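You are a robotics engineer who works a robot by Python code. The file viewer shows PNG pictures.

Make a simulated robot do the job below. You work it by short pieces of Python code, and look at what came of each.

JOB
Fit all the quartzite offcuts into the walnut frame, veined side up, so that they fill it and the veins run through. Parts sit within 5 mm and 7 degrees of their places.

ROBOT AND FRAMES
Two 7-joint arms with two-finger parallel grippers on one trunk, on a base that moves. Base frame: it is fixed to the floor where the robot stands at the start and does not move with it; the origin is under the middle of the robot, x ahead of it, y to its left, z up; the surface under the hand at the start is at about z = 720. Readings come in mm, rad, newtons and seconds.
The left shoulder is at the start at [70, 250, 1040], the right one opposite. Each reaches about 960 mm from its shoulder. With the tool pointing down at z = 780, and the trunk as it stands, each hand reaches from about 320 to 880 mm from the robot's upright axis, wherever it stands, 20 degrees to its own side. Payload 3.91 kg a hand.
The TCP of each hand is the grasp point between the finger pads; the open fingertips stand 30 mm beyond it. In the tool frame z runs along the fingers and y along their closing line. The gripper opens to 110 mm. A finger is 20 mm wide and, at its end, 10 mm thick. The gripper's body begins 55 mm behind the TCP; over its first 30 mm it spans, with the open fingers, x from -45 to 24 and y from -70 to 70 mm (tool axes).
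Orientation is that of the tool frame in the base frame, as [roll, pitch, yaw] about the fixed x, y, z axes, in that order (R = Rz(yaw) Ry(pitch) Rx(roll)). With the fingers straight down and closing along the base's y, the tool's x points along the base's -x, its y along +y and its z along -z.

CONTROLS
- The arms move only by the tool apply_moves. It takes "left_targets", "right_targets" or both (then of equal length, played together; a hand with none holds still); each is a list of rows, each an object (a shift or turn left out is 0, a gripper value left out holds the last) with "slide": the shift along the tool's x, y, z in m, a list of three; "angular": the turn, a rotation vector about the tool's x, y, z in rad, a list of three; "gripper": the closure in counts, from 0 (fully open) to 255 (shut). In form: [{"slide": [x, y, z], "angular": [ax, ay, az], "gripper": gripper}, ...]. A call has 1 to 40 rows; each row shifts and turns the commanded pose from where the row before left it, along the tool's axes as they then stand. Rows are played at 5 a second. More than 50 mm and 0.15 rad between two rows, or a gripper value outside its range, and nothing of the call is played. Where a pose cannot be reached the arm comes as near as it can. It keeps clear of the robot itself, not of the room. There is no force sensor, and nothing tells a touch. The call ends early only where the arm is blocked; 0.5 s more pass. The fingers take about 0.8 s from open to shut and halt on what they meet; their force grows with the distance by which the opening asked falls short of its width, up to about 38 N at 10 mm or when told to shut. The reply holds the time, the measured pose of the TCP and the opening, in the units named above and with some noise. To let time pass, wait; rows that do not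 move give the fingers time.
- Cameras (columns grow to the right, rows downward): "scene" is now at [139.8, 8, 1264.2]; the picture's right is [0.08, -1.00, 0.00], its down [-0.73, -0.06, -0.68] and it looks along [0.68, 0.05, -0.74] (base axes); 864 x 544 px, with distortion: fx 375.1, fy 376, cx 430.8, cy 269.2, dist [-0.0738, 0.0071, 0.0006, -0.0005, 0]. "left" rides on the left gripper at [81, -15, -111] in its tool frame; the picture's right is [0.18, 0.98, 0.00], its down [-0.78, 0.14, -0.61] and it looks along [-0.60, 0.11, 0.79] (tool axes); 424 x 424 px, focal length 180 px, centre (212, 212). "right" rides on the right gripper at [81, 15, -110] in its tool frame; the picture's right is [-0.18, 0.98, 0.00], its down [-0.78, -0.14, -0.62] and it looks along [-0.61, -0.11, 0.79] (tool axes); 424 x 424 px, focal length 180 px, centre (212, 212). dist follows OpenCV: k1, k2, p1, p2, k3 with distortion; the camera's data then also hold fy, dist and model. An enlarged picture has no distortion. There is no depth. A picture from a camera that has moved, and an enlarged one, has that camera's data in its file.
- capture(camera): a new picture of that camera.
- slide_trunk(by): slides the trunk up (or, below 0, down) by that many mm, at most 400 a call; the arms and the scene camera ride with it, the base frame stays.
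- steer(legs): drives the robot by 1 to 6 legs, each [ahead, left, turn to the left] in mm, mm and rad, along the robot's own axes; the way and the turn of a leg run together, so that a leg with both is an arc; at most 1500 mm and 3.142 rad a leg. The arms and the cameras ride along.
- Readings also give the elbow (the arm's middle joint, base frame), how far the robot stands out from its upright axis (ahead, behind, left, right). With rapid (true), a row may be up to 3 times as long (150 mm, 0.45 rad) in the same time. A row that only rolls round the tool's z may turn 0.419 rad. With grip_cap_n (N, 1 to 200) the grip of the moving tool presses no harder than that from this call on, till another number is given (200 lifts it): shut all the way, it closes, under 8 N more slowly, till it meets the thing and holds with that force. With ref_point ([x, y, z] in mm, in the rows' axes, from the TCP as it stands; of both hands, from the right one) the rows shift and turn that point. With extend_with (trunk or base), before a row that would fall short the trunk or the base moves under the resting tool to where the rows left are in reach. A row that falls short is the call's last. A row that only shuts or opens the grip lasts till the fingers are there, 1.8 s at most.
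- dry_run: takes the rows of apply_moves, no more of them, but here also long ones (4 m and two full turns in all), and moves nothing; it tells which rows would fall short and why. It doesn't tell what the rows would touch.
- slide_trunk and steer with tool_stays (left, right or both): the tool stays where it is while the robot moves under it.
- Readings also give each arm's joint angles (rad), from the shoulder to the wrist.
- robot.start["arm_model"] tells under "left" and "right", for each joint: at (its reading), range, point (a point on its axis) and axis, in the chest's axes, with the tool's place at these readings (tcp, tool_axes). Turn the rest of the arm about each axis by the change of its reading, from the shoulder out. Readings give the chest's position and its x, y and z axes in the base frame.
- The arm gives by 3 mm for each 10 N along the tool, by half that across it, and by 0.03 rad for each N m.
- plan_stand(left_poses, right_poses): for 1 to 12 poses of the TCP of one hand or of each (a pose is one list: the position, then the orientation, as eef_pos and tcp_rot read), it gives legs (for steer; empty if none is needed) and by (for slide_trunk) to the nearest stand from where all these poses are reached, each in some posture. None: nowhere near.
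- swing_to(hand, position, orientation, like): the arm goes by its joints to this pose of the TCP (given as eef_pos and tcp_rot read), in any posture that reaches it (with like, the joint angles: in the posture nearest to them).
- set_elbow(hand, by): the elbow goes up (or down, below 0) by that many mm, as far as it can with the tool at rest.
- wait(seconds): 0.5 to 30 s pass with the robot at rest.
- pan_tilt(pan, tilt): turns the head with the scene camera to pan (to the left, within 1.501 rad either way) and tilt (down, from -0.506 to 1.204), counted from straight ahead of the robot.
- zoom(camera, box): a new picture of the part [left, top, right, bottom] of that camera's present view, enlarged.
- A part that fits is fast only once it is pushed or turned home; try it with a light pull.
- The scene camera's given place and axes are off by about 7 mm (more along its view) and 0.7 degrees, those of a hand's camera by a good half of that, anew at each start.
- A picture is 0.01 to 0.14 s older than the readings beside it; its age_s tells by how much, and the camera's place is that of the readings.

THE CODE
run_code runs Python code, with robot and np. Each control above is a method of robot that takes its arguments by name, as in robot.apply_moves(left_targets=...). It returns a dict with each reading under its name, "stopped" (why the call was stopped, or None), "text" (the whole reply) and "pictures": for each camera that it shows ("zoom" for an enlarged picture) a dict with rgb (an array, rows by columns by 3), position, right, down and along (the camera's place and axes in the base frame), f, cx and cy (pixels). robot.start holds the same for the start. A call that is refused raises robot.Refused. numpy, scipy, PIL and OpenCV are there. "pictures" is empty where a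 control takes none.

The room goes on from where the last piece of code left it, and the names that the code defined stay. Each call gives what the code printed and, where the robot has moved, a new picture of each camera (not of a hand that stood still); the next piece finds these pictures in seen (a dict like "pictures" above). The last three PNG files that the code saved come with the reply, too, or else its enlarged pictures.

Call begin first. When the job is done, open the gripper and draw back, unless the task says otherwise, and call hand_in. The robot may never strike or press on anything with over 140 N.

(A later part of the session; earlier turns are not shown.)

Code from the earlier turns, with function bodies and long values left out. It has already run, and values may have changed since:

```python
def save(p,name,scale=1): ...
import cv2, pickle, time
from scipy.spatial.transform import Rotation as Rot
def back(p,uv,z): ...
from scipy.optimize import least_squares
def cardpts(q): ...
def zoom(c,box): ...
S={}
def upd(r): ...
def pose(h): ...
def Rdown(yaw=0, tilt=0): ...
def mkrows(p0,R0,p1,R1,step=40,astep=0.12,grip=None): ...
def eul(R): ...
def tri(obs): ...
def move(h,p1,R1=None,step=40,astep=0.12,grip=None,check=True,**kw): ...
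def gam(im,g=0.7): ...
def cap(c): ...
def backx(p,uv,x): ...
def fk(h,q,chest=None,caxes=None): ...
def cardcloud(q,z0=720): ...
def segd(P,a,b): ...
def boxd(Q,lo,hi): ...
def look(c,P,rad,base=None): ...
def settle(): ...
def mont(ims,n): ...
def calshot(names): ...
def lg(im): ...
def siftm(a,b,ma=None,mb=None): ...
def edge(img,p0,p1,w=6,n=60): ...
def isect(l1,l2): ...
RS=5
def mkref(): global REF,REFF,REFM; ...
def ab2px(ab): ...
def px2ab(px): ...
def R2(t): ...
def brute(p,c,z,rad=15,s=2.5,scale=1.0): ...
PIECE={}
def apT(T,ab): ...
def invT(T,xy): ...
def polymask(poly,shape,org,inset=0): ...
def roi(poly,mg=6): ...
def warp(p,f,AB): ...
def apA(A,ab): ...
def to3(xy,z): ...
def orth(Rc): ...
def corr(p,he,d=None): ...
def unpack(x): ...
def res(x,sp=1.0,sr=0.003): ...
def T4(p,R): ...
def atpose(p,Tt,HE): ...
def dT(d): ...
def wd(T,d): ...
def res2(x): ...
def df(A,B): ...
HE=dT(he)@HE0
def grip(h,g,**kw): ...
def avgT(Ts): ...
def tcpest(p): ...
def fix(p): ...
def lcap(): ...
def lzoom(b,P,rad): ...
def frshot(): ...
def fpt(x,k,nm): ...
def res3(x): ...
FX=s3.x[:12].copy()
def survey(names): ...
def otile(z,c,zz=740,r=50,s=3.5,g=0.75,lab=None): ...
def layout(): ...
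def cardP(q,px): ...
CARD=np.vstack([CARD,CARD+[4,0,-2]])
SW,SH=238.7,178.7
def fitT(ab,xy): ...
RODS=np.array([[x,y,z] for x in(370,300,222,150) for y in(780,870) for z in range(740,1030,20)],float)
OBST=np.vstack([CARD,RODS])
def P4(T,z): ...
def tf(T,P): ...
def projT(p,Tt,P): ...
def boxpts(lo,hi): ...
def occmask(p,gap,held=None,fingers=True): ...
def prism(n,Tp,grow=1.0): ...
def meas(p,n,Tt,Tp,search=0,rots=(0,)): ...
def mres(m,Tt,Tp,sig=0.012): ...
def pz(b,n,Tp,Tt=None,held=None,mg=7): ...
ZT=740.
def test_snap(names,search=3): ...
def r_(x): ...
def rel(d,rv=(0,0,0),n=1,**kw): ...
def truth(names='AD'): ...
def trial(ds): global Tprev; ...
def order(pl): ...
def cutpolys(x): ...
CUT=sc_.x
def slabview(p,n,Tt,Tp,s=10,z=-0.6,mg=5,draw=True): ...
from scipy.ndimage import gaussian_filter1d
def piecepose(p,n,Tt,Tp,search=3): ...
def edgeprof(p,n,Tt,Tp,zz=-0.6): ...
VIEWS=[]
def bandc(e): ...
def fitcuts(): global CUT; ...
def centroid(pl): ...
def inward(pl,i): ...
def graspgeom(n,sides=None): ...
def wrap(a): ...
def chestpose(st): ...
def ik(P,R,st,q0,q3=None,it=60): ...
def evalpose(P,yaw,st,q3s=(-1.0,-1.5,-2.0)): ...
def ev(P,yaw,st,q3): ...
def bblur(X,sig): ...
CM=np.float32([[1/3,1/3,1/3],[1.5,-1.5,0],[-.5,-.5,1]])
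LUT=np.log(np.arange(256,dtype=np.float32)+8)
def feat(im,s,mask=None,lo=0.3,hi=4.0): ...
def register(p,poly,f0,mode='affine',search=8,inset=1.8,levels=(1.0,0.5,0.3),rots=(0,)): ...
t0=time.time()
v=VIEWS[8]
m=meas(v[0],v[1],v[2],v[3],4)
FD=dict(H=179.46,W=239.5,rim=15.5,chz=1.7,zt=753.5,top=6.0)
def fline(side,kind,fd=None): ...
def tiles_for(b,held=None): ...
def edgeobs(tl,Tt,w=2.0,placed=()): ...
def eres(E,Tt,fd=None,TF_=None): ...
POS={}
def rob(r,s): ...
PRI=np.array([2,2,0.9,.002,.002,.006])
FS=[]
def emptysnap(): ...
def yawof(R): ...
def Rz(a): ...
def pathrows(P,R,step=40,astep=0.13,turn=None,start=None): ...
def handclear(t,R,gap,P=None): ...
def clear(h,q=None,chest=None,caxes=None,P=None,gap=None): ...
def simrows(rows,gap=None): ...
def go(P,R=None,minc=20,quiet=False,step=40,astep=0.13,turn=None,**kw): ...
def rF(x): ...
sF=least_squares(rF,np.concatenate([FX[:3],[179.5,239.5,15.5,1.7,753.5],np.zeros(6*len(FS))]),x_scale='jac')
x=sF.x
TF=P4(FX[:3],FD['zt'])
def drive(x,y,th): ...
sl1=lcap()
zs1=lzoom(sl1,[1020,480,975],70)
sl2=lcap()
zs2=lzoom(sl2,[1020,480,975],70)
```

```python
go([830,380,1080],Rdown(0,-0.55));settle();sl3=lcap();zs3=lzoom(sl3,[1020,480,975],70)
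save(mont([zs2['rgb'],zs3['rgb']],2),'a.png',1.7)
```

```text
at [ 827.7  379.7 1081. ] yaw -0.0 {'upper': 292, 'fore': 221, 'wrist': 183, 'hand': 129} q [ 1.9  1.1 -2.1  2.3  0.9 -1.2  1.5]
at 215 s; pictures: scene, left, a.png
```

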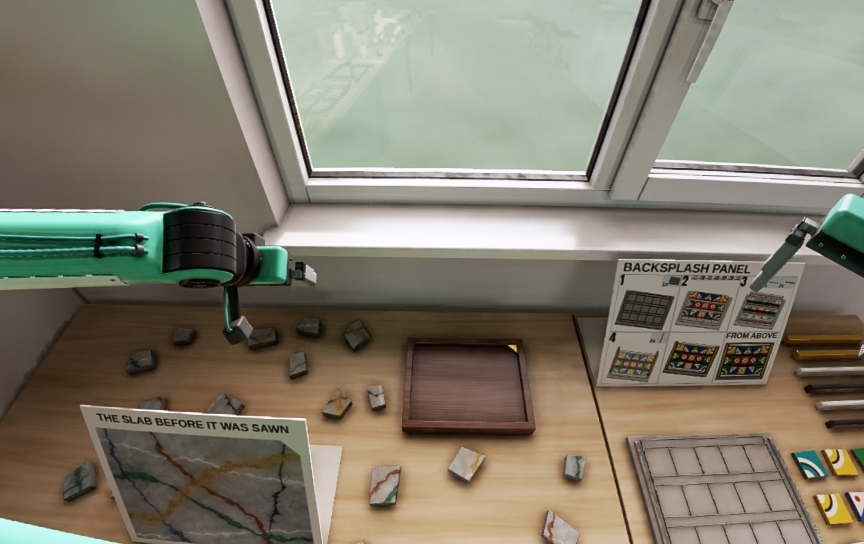

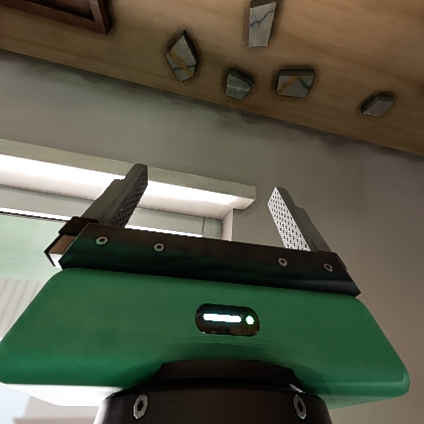

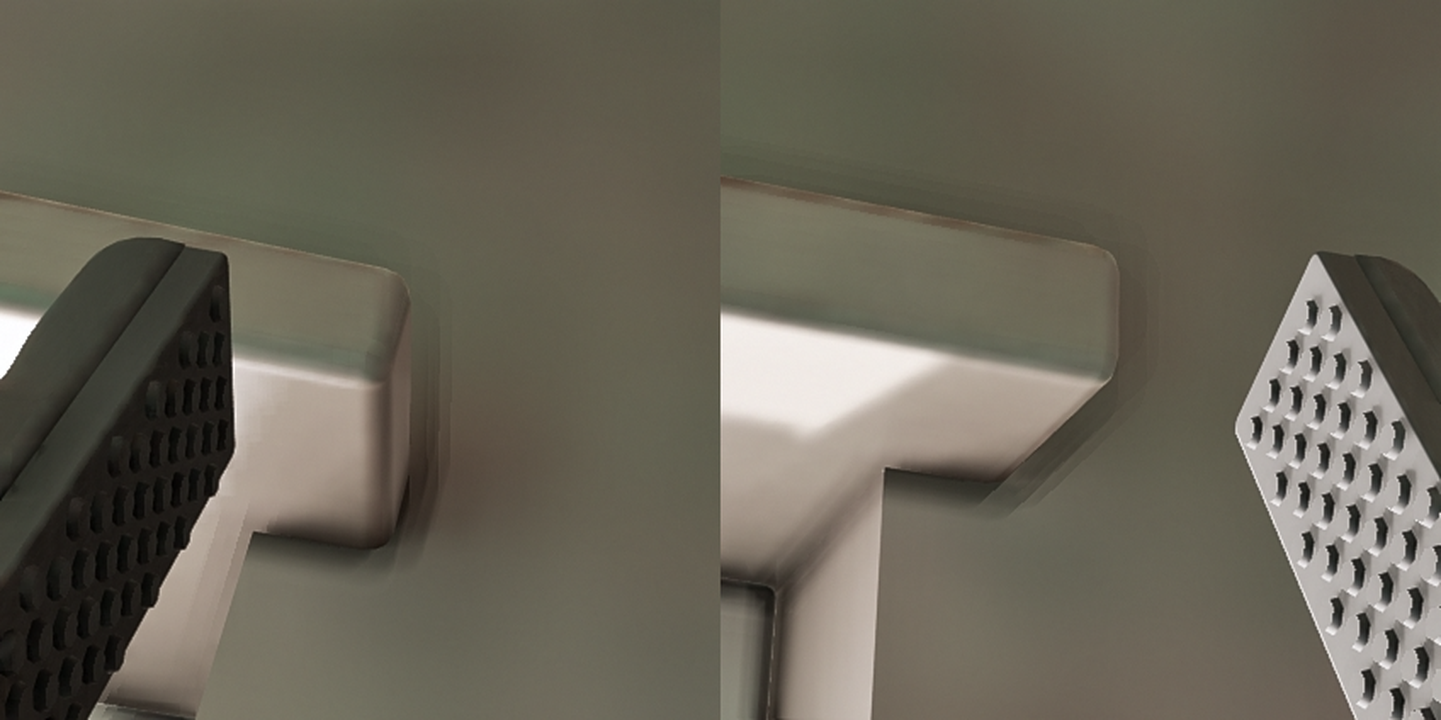

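```python
for nm,u1,u2 in(('wall/sill',(253,532),(885,468)),('front top',(382,372),(1108,372)),('front bottom',(392,268),(1108,245))):
    print(nm,tri([(zs2,np.array(u1)/1.7),(zs3,(np.array(u2)-[720.8,0])/1.7)]))
print('table edge',back(sl3,np.array([[10,51],[420,155]]),721.5))
```

```text
wall/sill [1060.9955  454.2808  980.8611]
front top [1006.8205  483.6446  977.2023]
front bottom [1002.6223  481.3174  952.9146]
table edge [[1006.8595  -60.4118  721.5   ]
 [1053.1605 1019.9718  721.5   ]]
at 215 s; pictures: none, as the robot has not moved
```

```python
SILL=np.array([[1002+0.048*(y-483)+dx,y,z] for y in range(-200,490,8) for dx,z in((0,951),(0,966),(0,981),(25,951),(25,981),(50,951),(50,981))],float)
WALL=np.array([[1059+0.048*(y-454),y,z] for y in range(100,1000,15) for z in range(730,1200,15)],float)
OBST=np.vstack([CARD,RODS,SILL,WALL])
def gcount(gap): return int(np.clip(round((110-gap)/110*255),0,255))
def intool(n,guess,search=3,rots=(0,),level=None,b=None,tries=2):
    """pose of piece n in the tool frame; level: tool rotation in world if the piece lies flat"""
    if b is None: settle();b=lcap()
    I=np.eye(4);z=pz(b,n,guess,I,mg=7+search);Tp=guess;c=to3(PIECE[n]['poly'].mean(0),0);C=T4(c,np.eye(3));Ci=np.linalg.inv(C)
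    for k in range(tries):
        m=meas(z,n,I,Tp,search if k==0 else 0,rots)
        if m is None or m['sc']<0.7: return None,(m['sc'] if m else 0),z
        def r(x):
            T=Tp@C@dT(x)@Ci
            pr=(level@T[:3,2])[:2]/0.003 if level is not None else x[3:5]/0.05
            return np.concatenate([mres(m,I,T),pr])
        s=least_squares(r,np.zeros(6),x_scale=[1,1,1,.01,.01,.01]);Tp=Tp@C@dT(s.x)@Ci
    z['Tp']=Tp;z['n']=n
    return Tp,m['sc'],z
def locate(n,search=10,rots=(0,-0.07,0.07)):
    settle();b=lcap();Tt=b['Tt'];g=np.linalg.inv(Tt)@P4(PIECE[n]['T'],ZT)
    Tp,sc,z=intool(n,g,search,rots,Tt[:3,:3],b)
    if Tp is None: raise RuntimeError(f'{n} not found, score {sc}')
    W=Tt@Tp;c=PIECE[n]['poly'].mean(0);cw=tf(W,to3(c,0));th=np.arctan2(W[1,0],W[0,0]);old=apT(PIECE[n]['T'],c)
    PIECE[n]['T']=np.array([th,*(cw[:2]-R2(th)@c)]);print(f'{n} score {sc:.2f} at',cw.round(1),'moved',(cw[:2]-old).round(1))
    return Tt,Tp,cw[2],z
def gpose(n,g,flip,tilt,depth,top):
    T=PIECE[n]['T'];R=Rdown(g['ang']+T[0]+flip*np.pi,tilt);tip=np.array([*apT(T,g['c']),top-depth])
    return tip-R[:,2]*30,R
def moveT(Tt,P,R,**kw):
    # relative move, from the estimated pose Tt
    rows=pathrows(P,R,kw.pop('step',12),0.1,start=(Tt[:3,3],Tt[:3,:3]))
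    sim,q=simrows(rows);cm=min(min(s.values()) for s in sim)
    if cm<kw.pop('minc',12): raise RuntimeError('near obstacle %s'%sim[-1])
    d=robot.dry_run(left_targets=rows)
    if 'every row is in reach' not in d['text']: raise RuntimeError(d['text'])
    r=upd(robot.apply_moves(left_targets=rows,**kw))
    if r['stopped'] or 'short' in r['text']: raise RuntimeError(r['text'])
g=graspgeom('J');P,R=gpose('J',g,0,-0.25,-25,ZT);print(P,R[:,2])
go([820,300,1080],Rdown(0.57));grip('left',gcount(g['w']+24))
go([850,270,900],R);go(P-[55,20,-5],R);go(P,R)
Tt,Tp,top,z=locate('J');save(gam(z['rgb']),'a.png',1.5)
```

```text
[931.5452 301.2635 794.0674] [ 0.2083  0.1335 -0.9689]
at [ 821.   299.6 1079.4] yaw 0.57 {'upper': 286, 'fore': 192, 'wrist': 184, 'hand': 142} q [ 1.8  0.8 -1.9  2.   1.6 -1.3  1.8]
at [846.8 268.6 900.2] yaw 0.57 {'upper': 228, 'fore': 150, 'wrist': 124, 'hand': 76} q [ 1.5  0.6 -2.1  1.9  1.1 -1.1  2.1]
at [879.3 285.2 797.8] yaw 0.57 {'upper': 176, 'fore': 99, 'wrist': 90, 'hand': 61} q [ 1.4  0.5 -2.2  1.6  1.  -1.   2.1]
at [930.7 297.4 795.5] yaw 0.57 {'upper': 172, 'fore': 50, 'wrist': 41, 'hand': 23} q [ 1.4  0.5 -2.1  1.4  1.1 -1.   1.9]
J score 0.98 at [941.3 308.9 741. ] moved [-0.7 -0.5]
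at 221 s; pictures: scene, left, a.png
```

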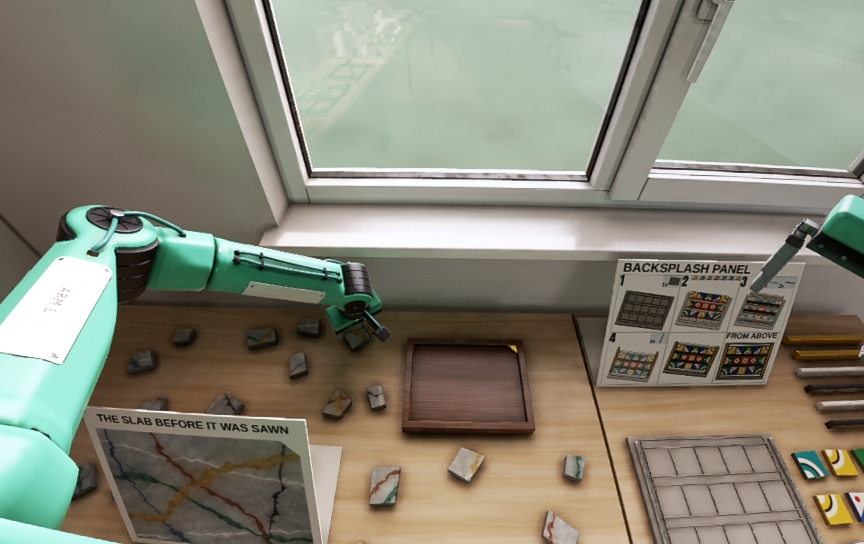

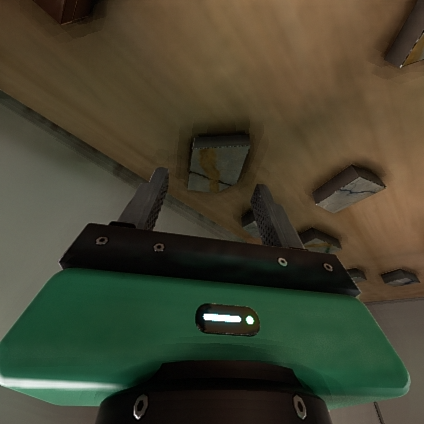

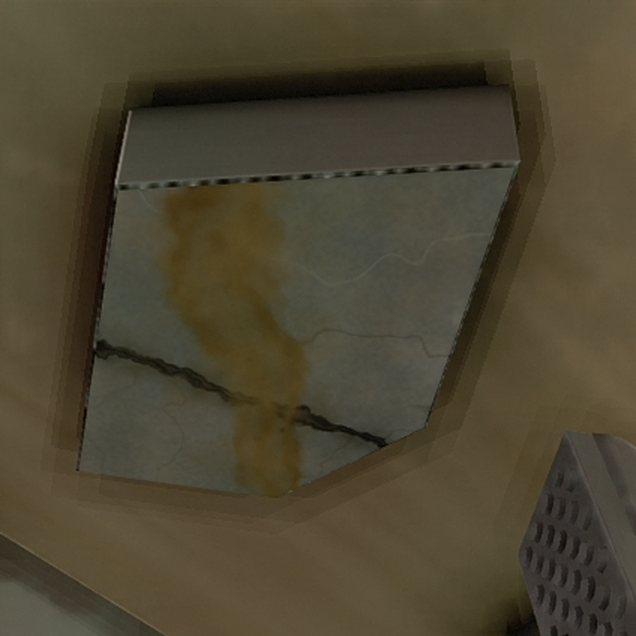

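```python
def gerr(n,g,Tp):
    c=tf(Tp,to3(g['c'],0));d=Tp[:3,:3]@[np.cos(g['ang']),np.sin(g['ang']),0]
    return f"centre {c[:2].round(1)} depth {30-c[2]:.1f} turn {np.degrees(np.arctan(d[1]/d[0])):.1f} tilt {np.degrees(Tp[:2,2]).round(2)}"
P,R=gpose('J',g,0,-0.25,10,top);moveT(Tt,P,R)
Tt,Tp,top,z=locate('J',4,(0,));print(gerr('J',g,Tp))
print(grip('left',255,grip_cap_n=20))
Tp,sc,z=intool('J',Tp,4,(0,-0.06,0.06));print(sc,gerr('J',g,Tp))
rel([0,0,10],n=2)
Tp,sc,z=intool('J',Tp,4);print(sc,gerr('J',g,Tp));save(gam(z['rgb']),'a.png',1.5)
```

```text
J score 0.97 at [941.2 308.5 740.9] moved [-0.1 -0.4]
centre [-1.5 -1.6] depth 8.6 turn -0.0 tilt [-14.44   0.21]
50.4
0.9307368993759155 centre [-1.5 -0.1] depth 8.5 turn -0.6 tilt [-14.35   0.5 ]
0.9284924268722534 centre [-1.5 -0.1] depth 8.5 turn -0.5 tilt [-14.35   0.51]
at 227 s; pictures: scene, left, a.png
```

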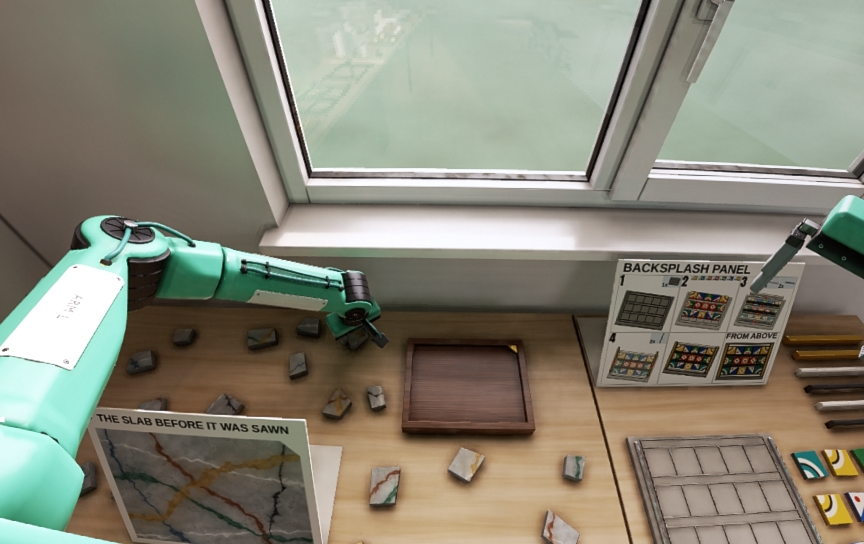

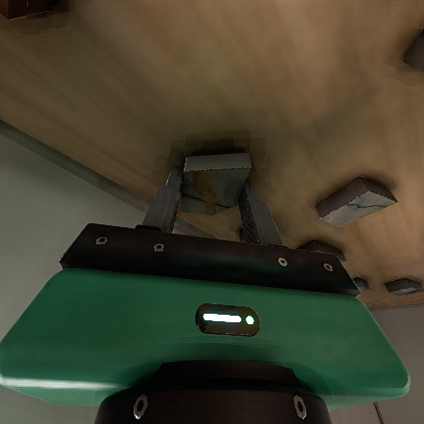

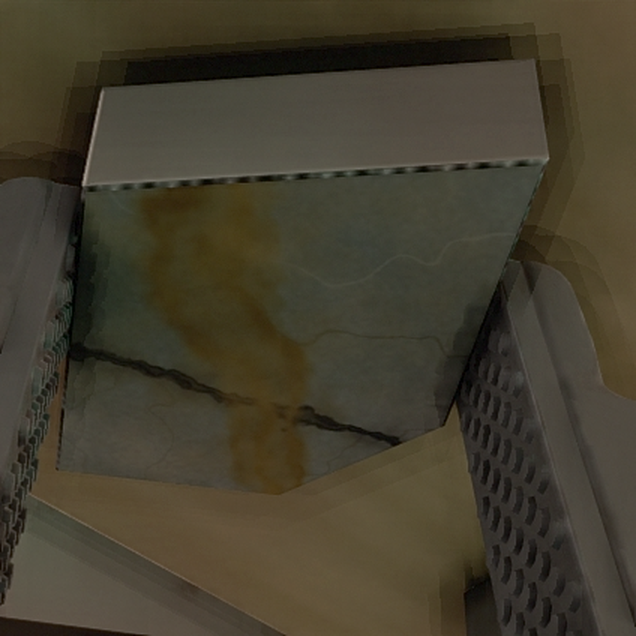

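```python
def backT(p,Tp,uv,zz):
    Tc=np.linalg.inv(Tp)@HE;d=Tc[:3,:3]@[(uv[0]-p['cx'])/p['f'],(uv[1]-p['cy'])/p['f'],1];c=Tc[:3,3];return c+d*(zz-c[2])/d[2]
for t_,b_ in(((83,187),(102,88)),((548,160),(534,59))):
    Pt=backT(z,Tp,(np.array(t_)+.5)/1.5-.5,-0.5);hh=least_squares(lambda h:projT(z,np.eye(4),tf(Tp,[Pt[0],Pt[1],-h[0]]))-((np.array(b_)+.5)/1.5-.5),[18]);print(Pt,hh.x,hh.fun)
print(PIECE['J']['poly'])
def setdown(n,Tp,g,xy,turn=0,zt=None,lift=12,opening=16):
    """carry the held piece level to xy (its grasp centre) and put it on the table"""
    zt=zt or ZT+0.5
    settle();Tt=lcap()['Tt'];W=Tt@Tp;th=np.arctan2(W[1,0],W[0,0])+turn;T=np.array([th,*(np.array(xy)-R2(th)@g['c'])])
    G=P4(T,zt+lift)@np.linalg.inv(Tp);go(G[:3,3],G[:3,:3],step=25,minc=12)
    settle();Tt=lcap()['Tt'];G=P4(T,zt-0.5)@np.linalg.inv(Tp);moveT(Tt,G[:3,3],G[:3,:3],step=4)
    grip('left',gcount(g['w']+opening));PIECE[n]['T']=T;rel([0,0,30],n=2)
setdown('J',Tp,g,(858,288))
P,R=gpose('J',g,0,0,-20,ZT);go(P,R)
Tt,Tp,top,z=locate('J');print(gerr('J',g,Tp));save(gam(z['rgb']),'a.png',1.5)
```

```text
[ 40.1557 -66.5253  -0.5   ] [18.4068] [0.5423 0.1087]
[ 89.0258 -54.4315  -0.5   ] [18.4952] [-0.6129  0.0907]
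[[  89.1227  -53.8226]
 [  89.1227  -99.8612]
 [  69.8612 -119.1227]
 [  36.6906 -119.1227]
 [  39.815   -66.1307]]
at [851.8 284.9 771.9] yaw 0.57 {'upper': 158, 'fore': 107, 'wrist': 117, 'hand': 97} q [ 1.3  0.5 -2.2  1.6  1.  -1.   2.1]
at [858.9 288.4 789.6] yaw 0.58 {'upper': 166, 'fore': 82, 'wrist': 74, 'hand': 64} q [ 1.3  0.6 -2.1  1.6  1.3 -0.9  1.8]
J score 0.97 at [862.3 292.9 740.1] moved [0.1 0.7]
centre [0.1 0.2] depth -19.8 turn -0.1 tilt [0.02 0.23]
at 233 s; pictures: scene, left, a.png
```

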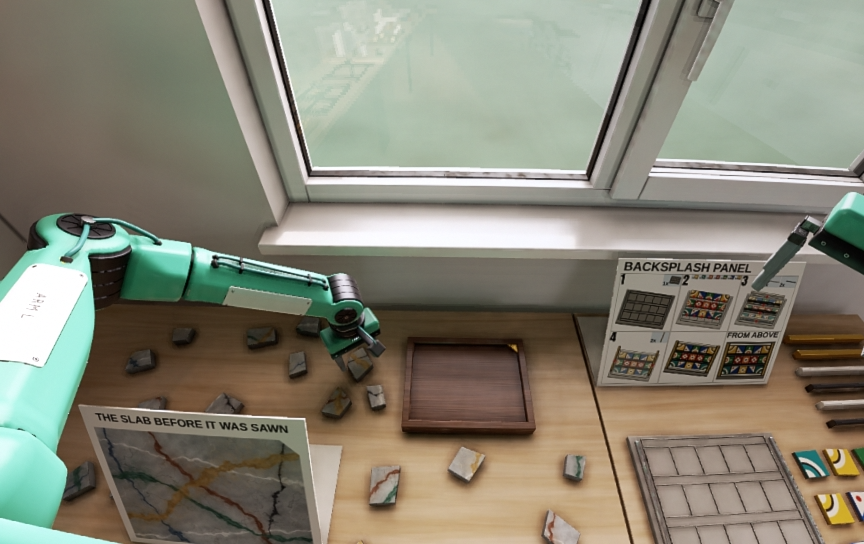

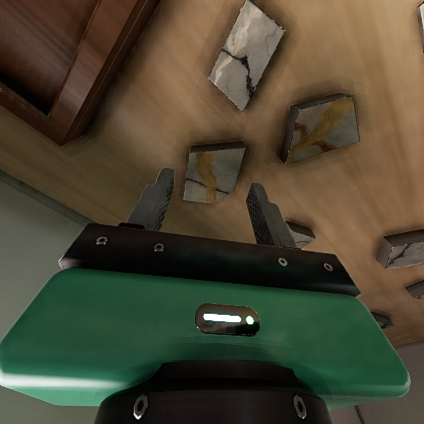

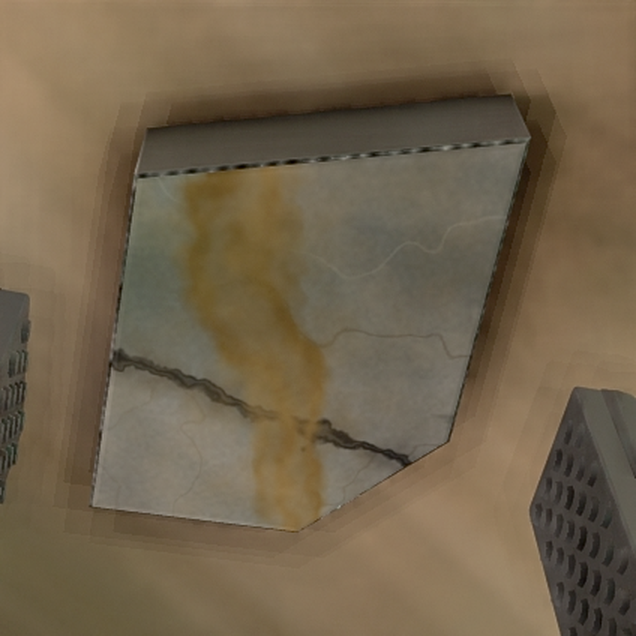

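```python
TH=18.2
_occ0=occmask
def occmask(p,gap,held=None):
    m=_occ0(p,gap,held)
    for sg in(-1,1):
        cv2.fillConvexPoly(m,cv2.convexHull(np.clip(projT(p,np.eye(4),boxpts([-16,sg*(gap/2-5),22],[13,sg*gap/2,26])),-2e4,2e4).astype(np.int32)),1)
    return m
HELD={}
def grasp(n,g,flip,depth=5.3,tilt=0,force=20,first=None,minc=12):
    Tt,Tp,top,z=first or locate(n)
    for k in range(4):
        P,R=gpose(n,g,flip,tilt,depth,top)
        if k>0:
            e=P-Tt[:3,3]
            if np.linalg.norm(e[:2])<1.3 and abs(e[2])<0.45: break
        moveT(Tt,P,R,minc=minc);Tt,Tp,top,z=locate(n,4,(0,));print('  ',gerr(n,g,Tp))
    gap=grip('left',255,grip_cap_n=force)
    Tp,sc,z=intool(n,Tp,4,(0,-0.06,0.06));print('shut',gap,'of',round(g['w'],1),round(sc,2),gerr(n,g,Tp))
    rel([0,0,12],n=3)
    Tp,sc,z=intool(n,Tp,3);print('lifted',round(sc,2),gerr(n,g,Tp));HELD.update(n=n,g=g,Tp=Tp,flip=flip)
    return z
z=grasp('J',g,0,first=(Tt,Tp,top,z));save(gam(z['rgb']),'a.png',1.5)
```

```text
J score 0.96 at [861.7 292.5 739.8] moved [-0.6 -0.4]
   centre [0.4 1.1] depth 5.4 turn -0.1 tilt [-0.04  0.17]
shut 50.0 of 50.4 0.96 centre [0.5 0. ] depth 4.4 turn 0.7 tilt [-0.12 -0.29]
lifted 0.95 centre [0.4 0. ] depth 4.2 turn 0.6 tilt [-0.08 -0.37]
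at 237 s; pictures: scene, left, a.png
```

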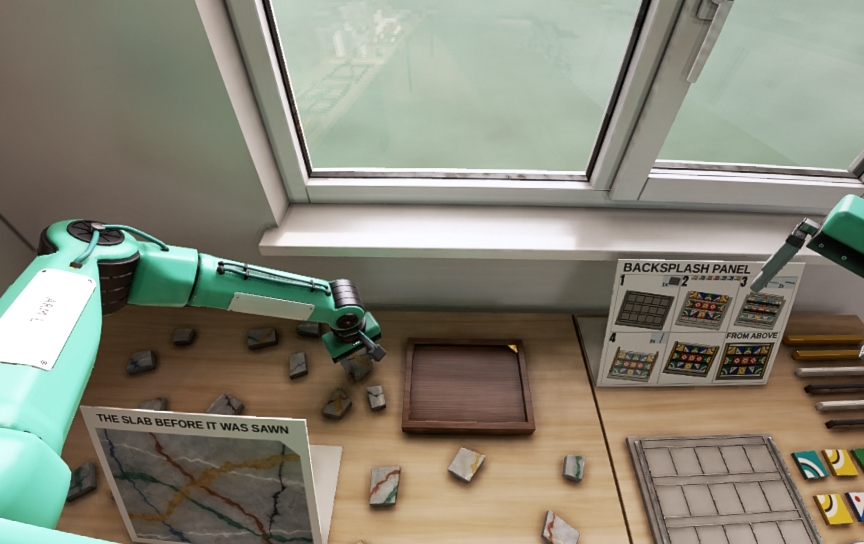

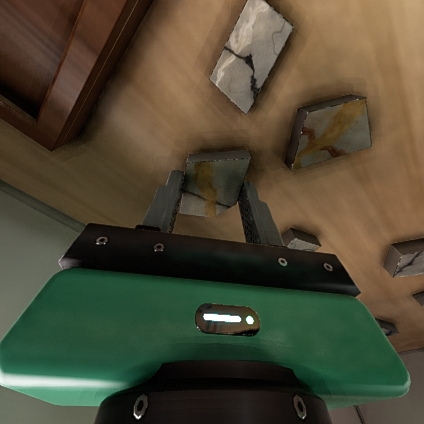

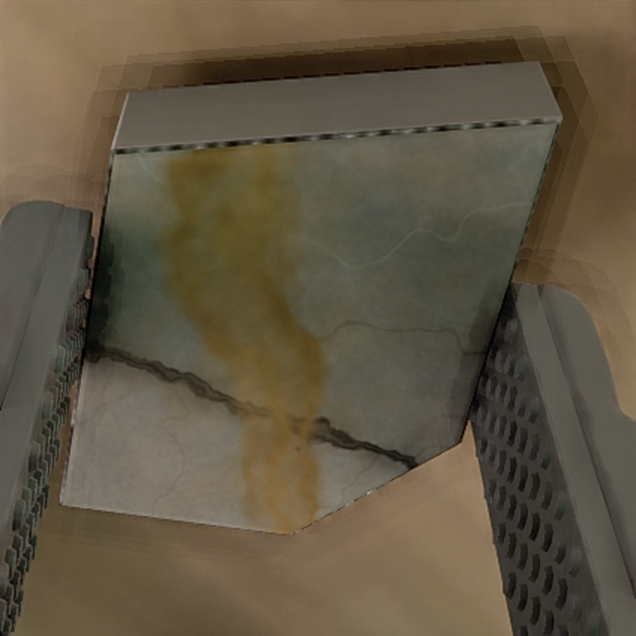

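```python
for k in range(3):
    upd(robot.wait(seconds=8));Tp,sc,z=intool('J',HELD['Tp'],2);HELD['Tp']=Tp;print(round(sc,3),gerr('J',g,Tp),S['left_finger_gap'])
rel([0,0,15]);rel([-15,0,0]);rel([15,0,-15])
Tp,sc,z=intool('J',HELD['Tp'],2);HELD['Tp']=Tp;print(round(sc,3),gerr('J',g,Tp))
save(np.zeros((8,8,3),np.uint8),'a.png')
```

```text
0.956 centre [0.4 0.1] depth 4.2 turn 0.6 tilt [ 0.15 -0.39] 50.0
0.957 centre [0.5 0. ] depth 4.3 turn 0.6 tilt [ 0.22 -0.39] 50.0
0.959 centre [0.5 0.1] depth 4.2 turn 0.6 tilt [ 0.31 -0.33] 50.0
0.96 centre [0.5 0.1] depth 4.2 turn 0.6 tilt [ 0.33 -0.33]
at 265 s; pictures: scene, a.png
```

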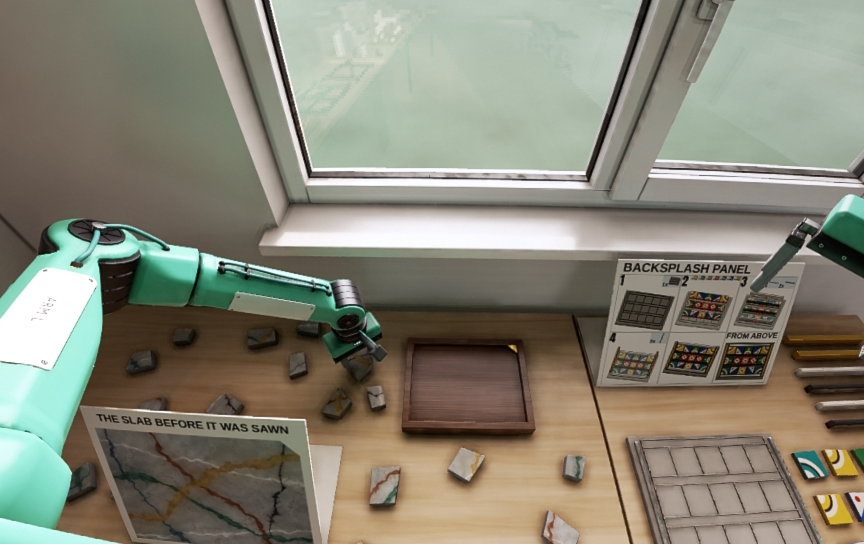

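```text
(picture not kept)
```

```python
NAMES='JBEQHOGNRMALIFDKPC'
def ppoly(n,T=None): return apT(POS[n] if T is None else T,PIECE[n]['poly'])
def contacts(n):
    """for the sides of n: list of (side, other or wall, t0,t1, other side)"""
    pl=PIECE[n]['poly'];out=[]
    for i in range(len(pl)):
        a,b=pl[i],pl[(i+1)%len(pl)];L=np.linalg.norm(b-a);d=(b-a)/L;nn=-inward(pl,i)
        if abs(abs((a+b)[0]/2)-SH/2)<1 or abs(abs((a+b)[1]/2)-SW/2)<1 or (n=='J' and i==1): out.append((i,'wall',0,1,nn));continue
        for m in PIECE:
            if m==n: continue
            q=PIECE[m]['poly']
            for j in range(len(q)):
                c,e=q[j],q[(j+1)%len(q)]
                if abs((c-a)@nn-0.5)<0.4 and abs((e-a)@nn-0.5)<0.4:
                    t0,t1=sorted([(c-a)@d/L,(e-a)@d/L]);t0=max(t0,0);t1=min(t1,1)
                    if (t1-t0)*L>0.5: out.append((i,m,t0,t1,j))
    return out
CON={n:contacts(n) for n in PIECE}
def gaps(n,T,pos=None):
    pos=POS if pos is None else pos;pl=ppoly(n,T);out=[]
    for i,m,t0,t1,j in CON[n]:
        a,b=pl[i],pl[(i+1)%len(pl)];pts=np.array([a+(b-a)*t0,a+(b-a)*t1])
        if m=='wall':
            nn=np.round(j*10)/10;nn=nn/np.linalg.norm(nn)
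            h=FD['H']/2 if abs(nn[0])>0.9 else FD['W']/2 if abs(nn[1])>0.9 else CUT[36]/2**.5+0.25+(FD['H']-SH)/2
            out.append(('wall'+{(1,0):'F',(-1,0):'N',(0,1):'L',(0,-1):'R'}.get(tuple(np.round(nn).astype(int)),'D'),i,h-pts@nn,nn))
        elif m in pos:
            q=ppoly(m,pos[m]);nn=inward(q,j);out.append((m,i,(q[j]-pts)@nn,nn))
    return out
def gtxt(G): return ' '.join(f"{m}:{v[0]:.2f}/{v[1]:.2f}" for m,i,v,nn in G)
def target(n,g0,gw=None):
    c=PIECE[n]['poly'].mean(0);mk=lambda x:np.array([x[0],*(c+x[1:]-R2(x[0])@c)])
    def r(x):
        out=[x[0]*40]
        for m,i,v,nn in gaps(n,mk(x)):
            if m in('wallN','wallL'): continue
            gg=g0 if (m[:4]!='wall' or gw is None) else gw;out+=list(np.where(v<gg,(v-gg)*3,(v-gg)*0.3))
        return out
    return mk(least_squares(r,np.zeros(3),x_scale=[.01,1,1]).x)
def snap(held=True,near=None,maxn=5,search=2,w0=3.5,verbose=True,also=()):
    settle();b=lcap();Tt=b['Tt'];hull=None;out={}
    if held:
        Tp,sc,z=intool(HELD['n'],HELD['Tp'],2,b=b,tries=1)
        if Tp is None: Tp,sc,z=intool(HELD['n'],HELD['Tp'],8,(0,.1,-.1),b=b)
        if Tp is None: raise RuntimeError('held piece not seen')
        HELD['Tp']=Tp;hull=prism(HELD['n'],Tp,2.5);out['zh']=z;near=near or HELD['n']
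    tl=tiles_for(b,hull)
    x=np.zeros(6);E=[e for e in edgeobs(tl,Tt,w0,POS) if e[1]=='O']
    x=least_squares(lambda x:np.concatenate([rob(eres(E,wd(b['Tt'],x)),0.3),x/PRI]),x,x_scale=PRI).x;Tt=wd(b['Tt'],x)
    ms=[];c0=PIECE[near]['poly'].mean(0) if near else np.zeros(2);occ=occmask(b,b['gap'],hull)
    for n in sorted(POS,key=lambda n:np.linalg.norm(PIECE[n]['poly'].mean(0)-c0)-1000*(n in also)):
        if len(ms)>=maxn: break
        Tp=TF@P4(POS[n],FD['top']);pl=PIECE[n]['poly'];c=pl.mean(0);uv=projT(b,Tt,tf(Tp,to3(np.vstack([c+(pl-c)*f for f in(0.3,0.55,0.8)]),0))).astype(int)
        vis=np.mean([0<=u<424 and 0<=v<424 and not occ[v,u] for u,v in uv])
        if vis<0.4: continue
        z=pz(b,n,Tp,Tt,hull);m=meas(z,n,Tt,Tp,search)
        if m is None or m['sc']<0.8: m=meas(z,n,Tt,Tp,6,(0,.05,-.05))
        if m is not None and m['sc']>0.8: ms.append(m)
    E=edgeobs(tl,Tt,1.0,POS)
    def mkp(n,d):
        c=PIECE[n]['poly'].mean(0);T=POS[n];th=T[0]+d[0];return np.array([th,*(apT(T,c)+d[1:]-R2(th)@c)])
    def r(x):
        T=wd(b['Tt'],x[:6]);o=[rob(eres(E,T),0.15)*0.5,x[:6]/PRI]
        for i,m in enumerate(ms): d=x[6+3*i:9+3*i];o+=[rob(mres(m,T,TF@P4(mkp(m['n'],d),FD['top']),0.02),1),rob(d/[0.003,.15,.15],1)]
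        return np.concatenate(o)
    s=least_squares(r,np.concatenate([x,np.zeros(3*len(ms))]),x_scale=np.concatenate([PRI]+[[.01,1,1]]*len(ms)));Tt=wd(b['Tt'],s.x[:6]);mv={}
    for i,m in enumerate(ms):
        d=s.x[6+3*i:9+3*i];POS[m['n']]=mkp(m['n'],d);mv[m['n']]=np.round([d[1],d[2]],1).tolist()
    out.update(Tt=Tt,b=b,tl=tl,E=E,ms=ms,x=s.x[:6])
    txt=f"fit d={s.x[:3].round(1)} {(s.x[3:6]*1000).round(1)} edges {len(E)} cost {2*s.cost:.0f} moved { {k:v for k,v in mv.items() if max(map(abs,v))>0.15} } of {''.join(mv)}"
    if held:
        n=HELD['n'];W=np.linalg.inv(TF)@Tt@HELD['Tp'];c=PIECE[n]['poly'].mean(0);th=np.arctan2(W[1,0],W[0,0]);cm=tf(W,to3(c,-TH/2))
        T=np.array([th,*(cm[:2]-R2(th)@c)]);out.update(T=T,W=W,top=tf(W,to3(c,0))[2],tilt=np.degrees(W[:2,2]),G=gaps(n,T))
        out['tip']=tf(np.linalg.inv(TF)@Tt,boxpts([-10,-b['gap']/2-8,30],[10,b['gap']/2+8,30]))[:,2].min()
        txt=f"{n} off {(cm[:2]-c).round(2)} {np.degrees(th):.2f}deg top {out['top']:.2f} tip {out['tip']:.2f} tilt {out['tilt'].round(2)} depth {30-tf(HELD['Tp'],to3(HELD['g']['c'],0))[2]:.1f} | {gtxt(out['G'])}\n     "+txt
    if verbose: print(txt)
    return out
def toolfor(T,top): return TF@P4(T,top)@np.linalg.inv(HELD['Tp'])
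def servo(sn,T,top,**kw):
    G=toolfor(T,top);moveT(sn['Tt'],G[:3,3],G[:3,:3],step=kw.pop('step',4),**kw);return snap()
rel([0,0,50],n=3)
G=toolfor(target('J',3),FD['top']+TH+8);print(G[:3,3],yawof(G[:3,:3]))
go([800,120,850],Rdown(-0.6),step=30);go(G[:3,3]+[0,0,15],G[:3,:3],step=30);sn=snap()
save(gam(sn['zh']['rgb']),'a.png',1.5)
```

```text
[864.5849 -40.2984 810.3739] -1.6376153196017955
at [803.1 119.2 851.1] yaw -0.6 {'upper': 201, 'fore': 139, 'wrist': 131, 'hand': 102} q [ 1.4  0.3 -2.1  1.6  1.4 -1.   1. ]
at [865.8 -39.9 826.4] yaw -1.63 {'upper': 159, 'fore': 64, 'wrist': 56, 'hand': 40} q [ 1.3 -0.1 -2.   1.   1.6 -1.1 -0.3]
J off [-0.71  3.72] 0.34deg top 49.13 tip 44.49 tilt [-0.15 -0.03] depth 4.4 | wallF:1.97/1.69 wallD:4.26/4.09 wallR:4.69/4.49
     fit d=[0.9 0.8 0.7] [ 0.3 -0.9  0.5] edges 60 cost 17 moved {} of
at 272 s; pictures: scene, left, a.png
```

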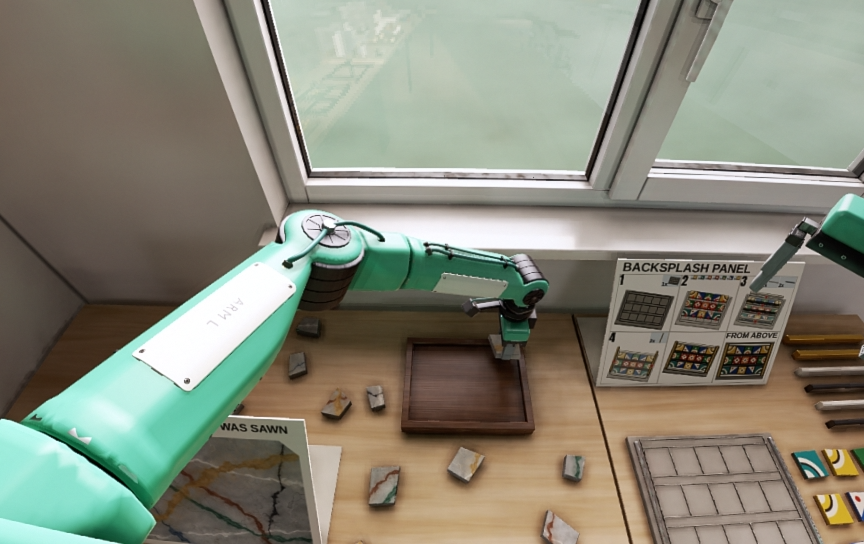

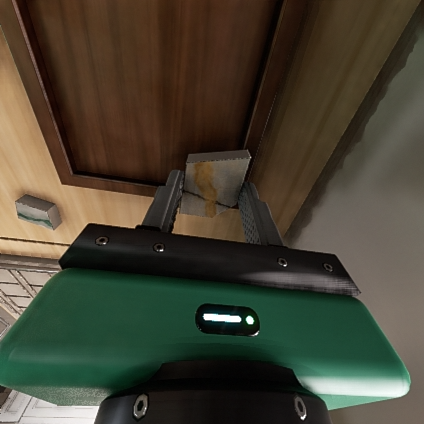

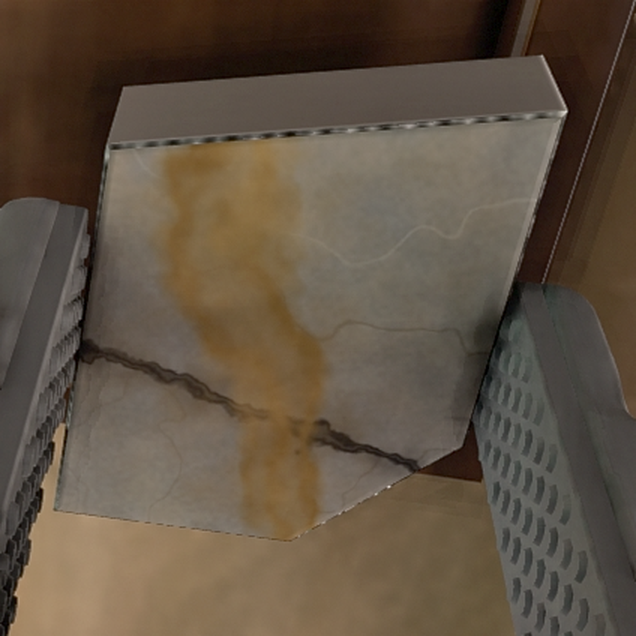

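```python
sn=servo(sn,target('J',3),22,step=8)
assert min(v.min() for m,i,v,nn in sn['G'])>1.5
sn=servo(sn,target('J',3),8.2)
def overlay(sn,p,scale=1.5):
    im=cv2.resize(gam(p['rgb'],0.6),None,fx=scale,fy=scale,interpolation=cv2.INTER_CUBIC)
    def ln(P,col):
        uv=(projT(p,sn['Tt'],P)+.5)*scale-.5
        for a,b in zip(uv,np.roll(uv,-1,0)):
            for t in np.arange(0,1,0.1): cv2.line(im,tuple(np.round((a+(b-a)*t)*16).astype(int)),tuple(np.round((a+(b-a)*(t+.03))*16).astype(int)),col,1,cv2.LINE_AA,4)
    for k in 'OI':
        ex,zz=(FD['rim'],0) if k=='O' else (0,-FD['chz']);ln(tf(TF,to3(np.array([[1,1],[1,-1],[-1,-1],[-1,1]])*(np.array([FD['H'],FD['W']])/2+ex),zz)),(0,255,255))
    for n in POS: ln(tf(TF,to3(ppoly(n),FD['top']-.5)),(255,255,0))
    if 'W' in sn:
        for zz in(-.5,-TH): ln(tf(TF@sn['W'],to3(PIECE[HELD['n']]['poly'],zz)),(255,0,0))
    return im
save(overlay(sn,sn['zh'],2),'a.png')
zz=look('scene',[870,-45,755],60);save(gam(zz['rgb']),'b.png')
```

```text
J off [-3.33  0.86] -0.32deg top 21.08 tip 16.41 tilt [-0.07  0.49] depth 4.4 | wallF:4.15/4.41 wallD:3.95/4.11 wallR:1.77/1.96
     fit d=[ 0.2  0.3 -0.1] [-0.8 -1.2 -1.4] edges 54 cost 12 moved {} of 
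J off [-1.89  1.82] 0.19deg top 10.22 tip 5.63 tilt [-0.02 -0.2 ] depth 4.3 | wallF:3.05/2.89 wallD:3.71/3.62 wallR:2.77/2.66
     fit d=[0.7 0.5 0.5] [ 0.4 -1.1 -1.9] edges 59 cost 17 moved {} of
at 276 s; pictures: scene, left, a.png, b.png
```

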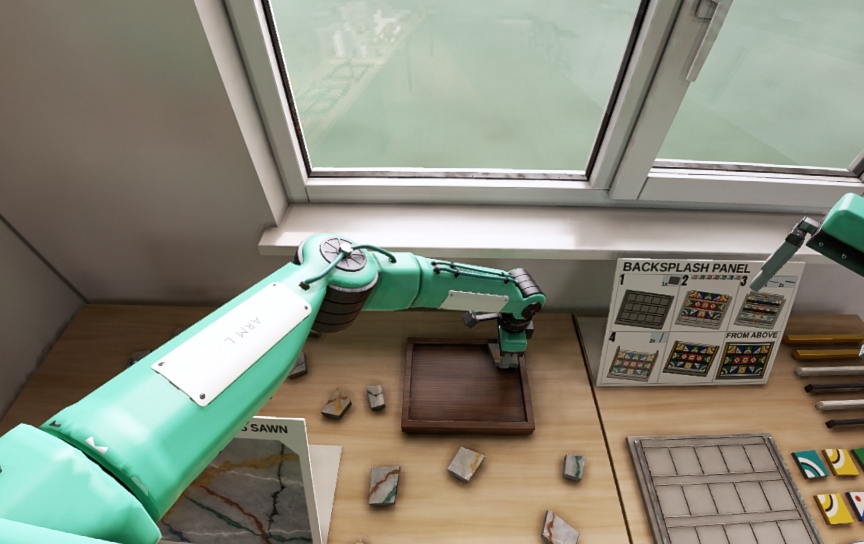

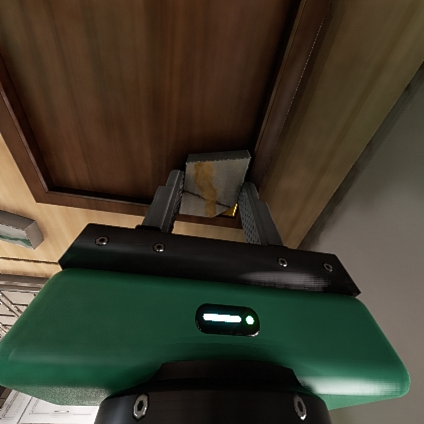

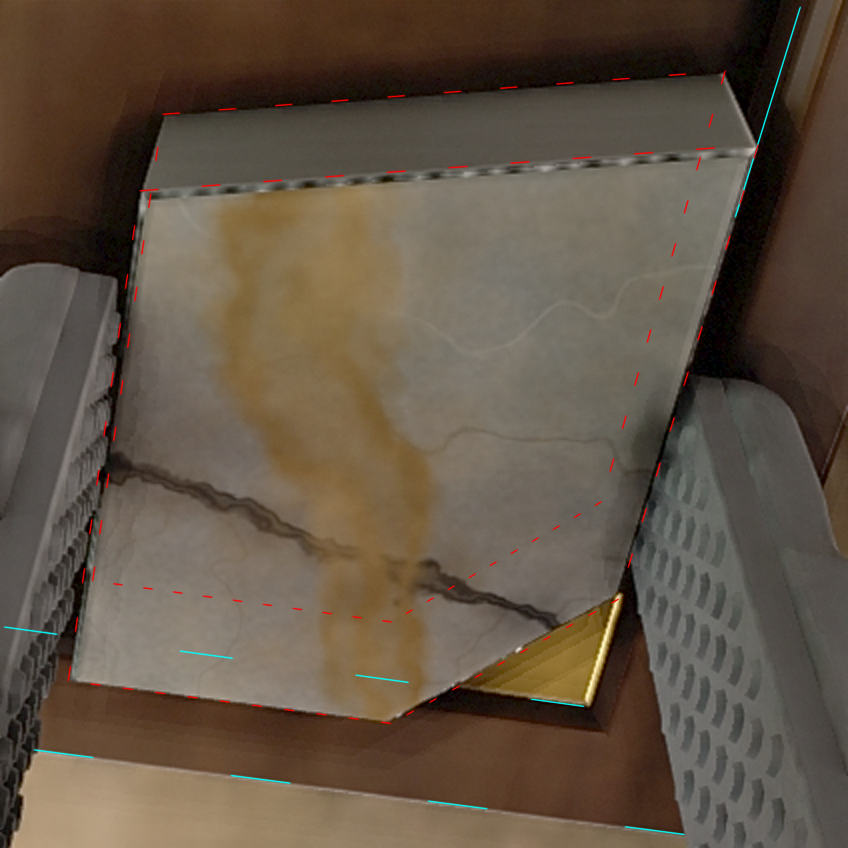

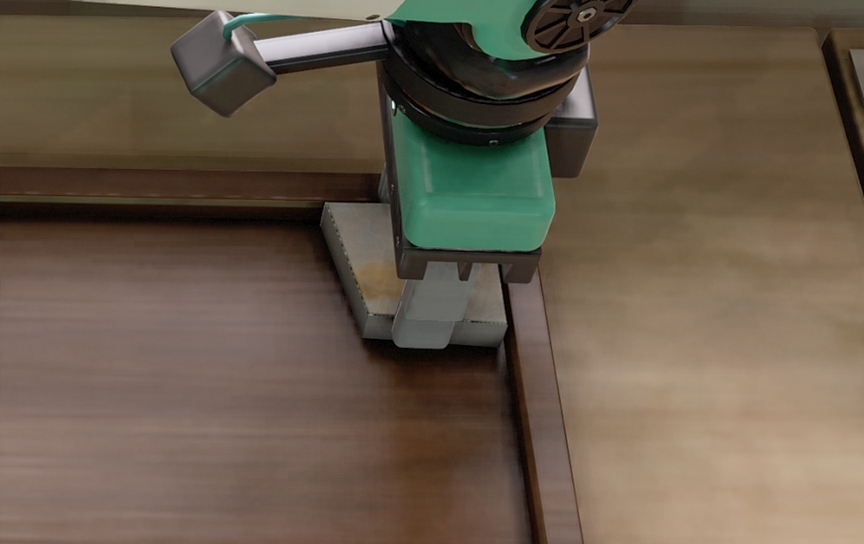

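```python
sn=servo(sn,target('J',1.3),9.5,step=1)
sn=servo(sn,target('J',0.6),8.5,step=1)
save(overlay(sn,sn['zh'],2),'a.png')
```

```text
J off [-0.12  1.13] -0.35deg top 10.08 tip 5.44 tilt [-0.05 -0.28] depth 4.3 | wallF:0.92/1.20 wallD:1.87/2.03 wallR:2.04/2.24
     fit d=[0.7 0.8 0.9] [ 0.1 -1.3 -2.4] edges 56 cost 17 moved {} of 
J off [ 0.69 -0.05] 0.19deg top 10.21 tip 5.62 tilt [-0.1  -0.21] depth 4.4 | wallF:0.47/0.32 wallD:0.57/0.48 wallR:0.91/0.80
     fit d=[ 0.9  0.2 -0.1] [-0.1 -1.6 -0.8] edges 55 cost 15 moved {} of
at 279 s; pictures: scene, a.png
```

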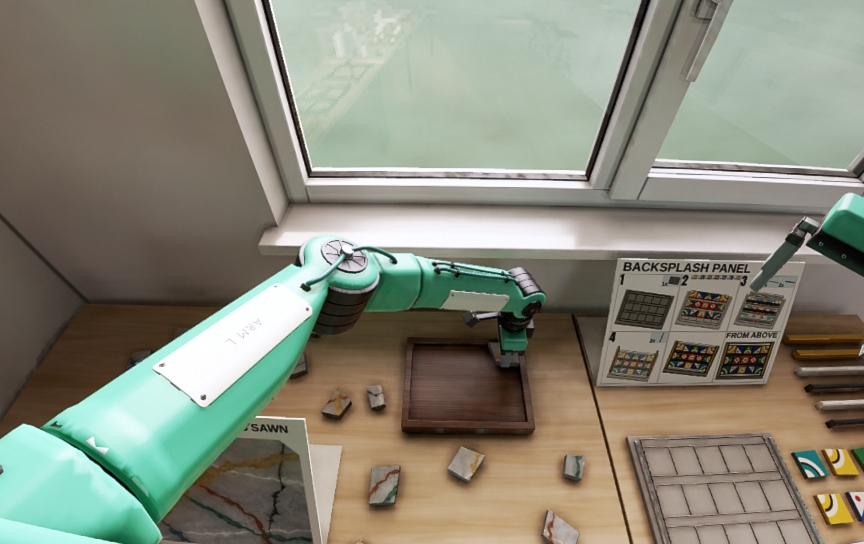

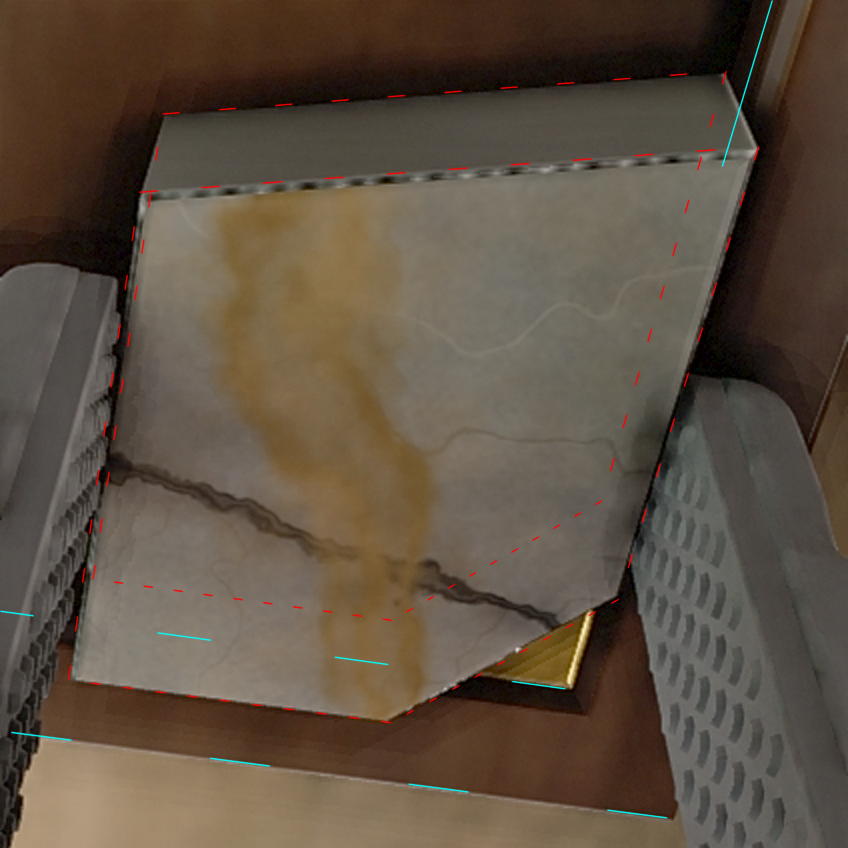

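```python
FD['top']=10.15
rel([0,0,3]);sn=snap()
def release(sn,op=8,up=22):
    n=HELD['n'];POS[n]=sn['T'].copy()
    grip('left',gcount(HELD['g']['w']+op));rel([0,0,up],n=3);grip('left',gcount(100));HELD.clear()
    s=snap(False,near=n,search=3);s=snap(False,near=n,search=0,verbose=False)
    c=PIECE[n]['poly'].mean(0);print(n,'sits at',(apT(POS[n],c)-c).round(2),round(np.degrees(POS[n][0]),2),'deg |',gtxt(gaps(n,POS[n])))
    m=[m for m in s['ms'] if m['n']==n]
    if m:
        Tp=TF@P4(POS[n],FD['top']);C=T4(to3(c,0),np.eye(3));q=least_squares(lambda x:mres(m[0],s['Tt'],Tp@C@dT(x)@np.linalg.inv(C)),np.zeros(6),x_scale=[1,1,1,.01,.01,.01]).x
        print('   free fit: dz',q[2].round(2),'tilt',np.degrees(q[3:5]).round(2),'score',round(m[0]['sc'],2))
    else: print('   NOT SEEN')
    return s
s=release(sn);save(overlay(s,s['ms'][0]['p'],2),'a.png')
```

```text
J off [ 0.73 -0.25] 0.21deg top 10.37 tip 5.70 tilt [-0.13 -0.26] depth 4.5 | wallF:0.44/0.27 wallD:0.41/0.30 wallR:0.71/0.59
     fit d=[ 0.9  0.2 -0.1] [-0.1 -1.7 -0.6] edges 54 cost 13 moved {} of 
fit d=[0.7 0.8 0.2] [-1.9 -1.6 -1.1] edges 61 cost 22 moved {'J': [0.1, -0.2]} of J
J sits at [ 0.87 -0.48] 0.12 deg | wallF:0.23/0.14 wallD:0.12/0.06 wallR:0.47/0.40
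   free fit: dz -0.02 tilt [ 0.08 -0.03] score 0.98
at 283 s; pictures: scene, left, a.png
```

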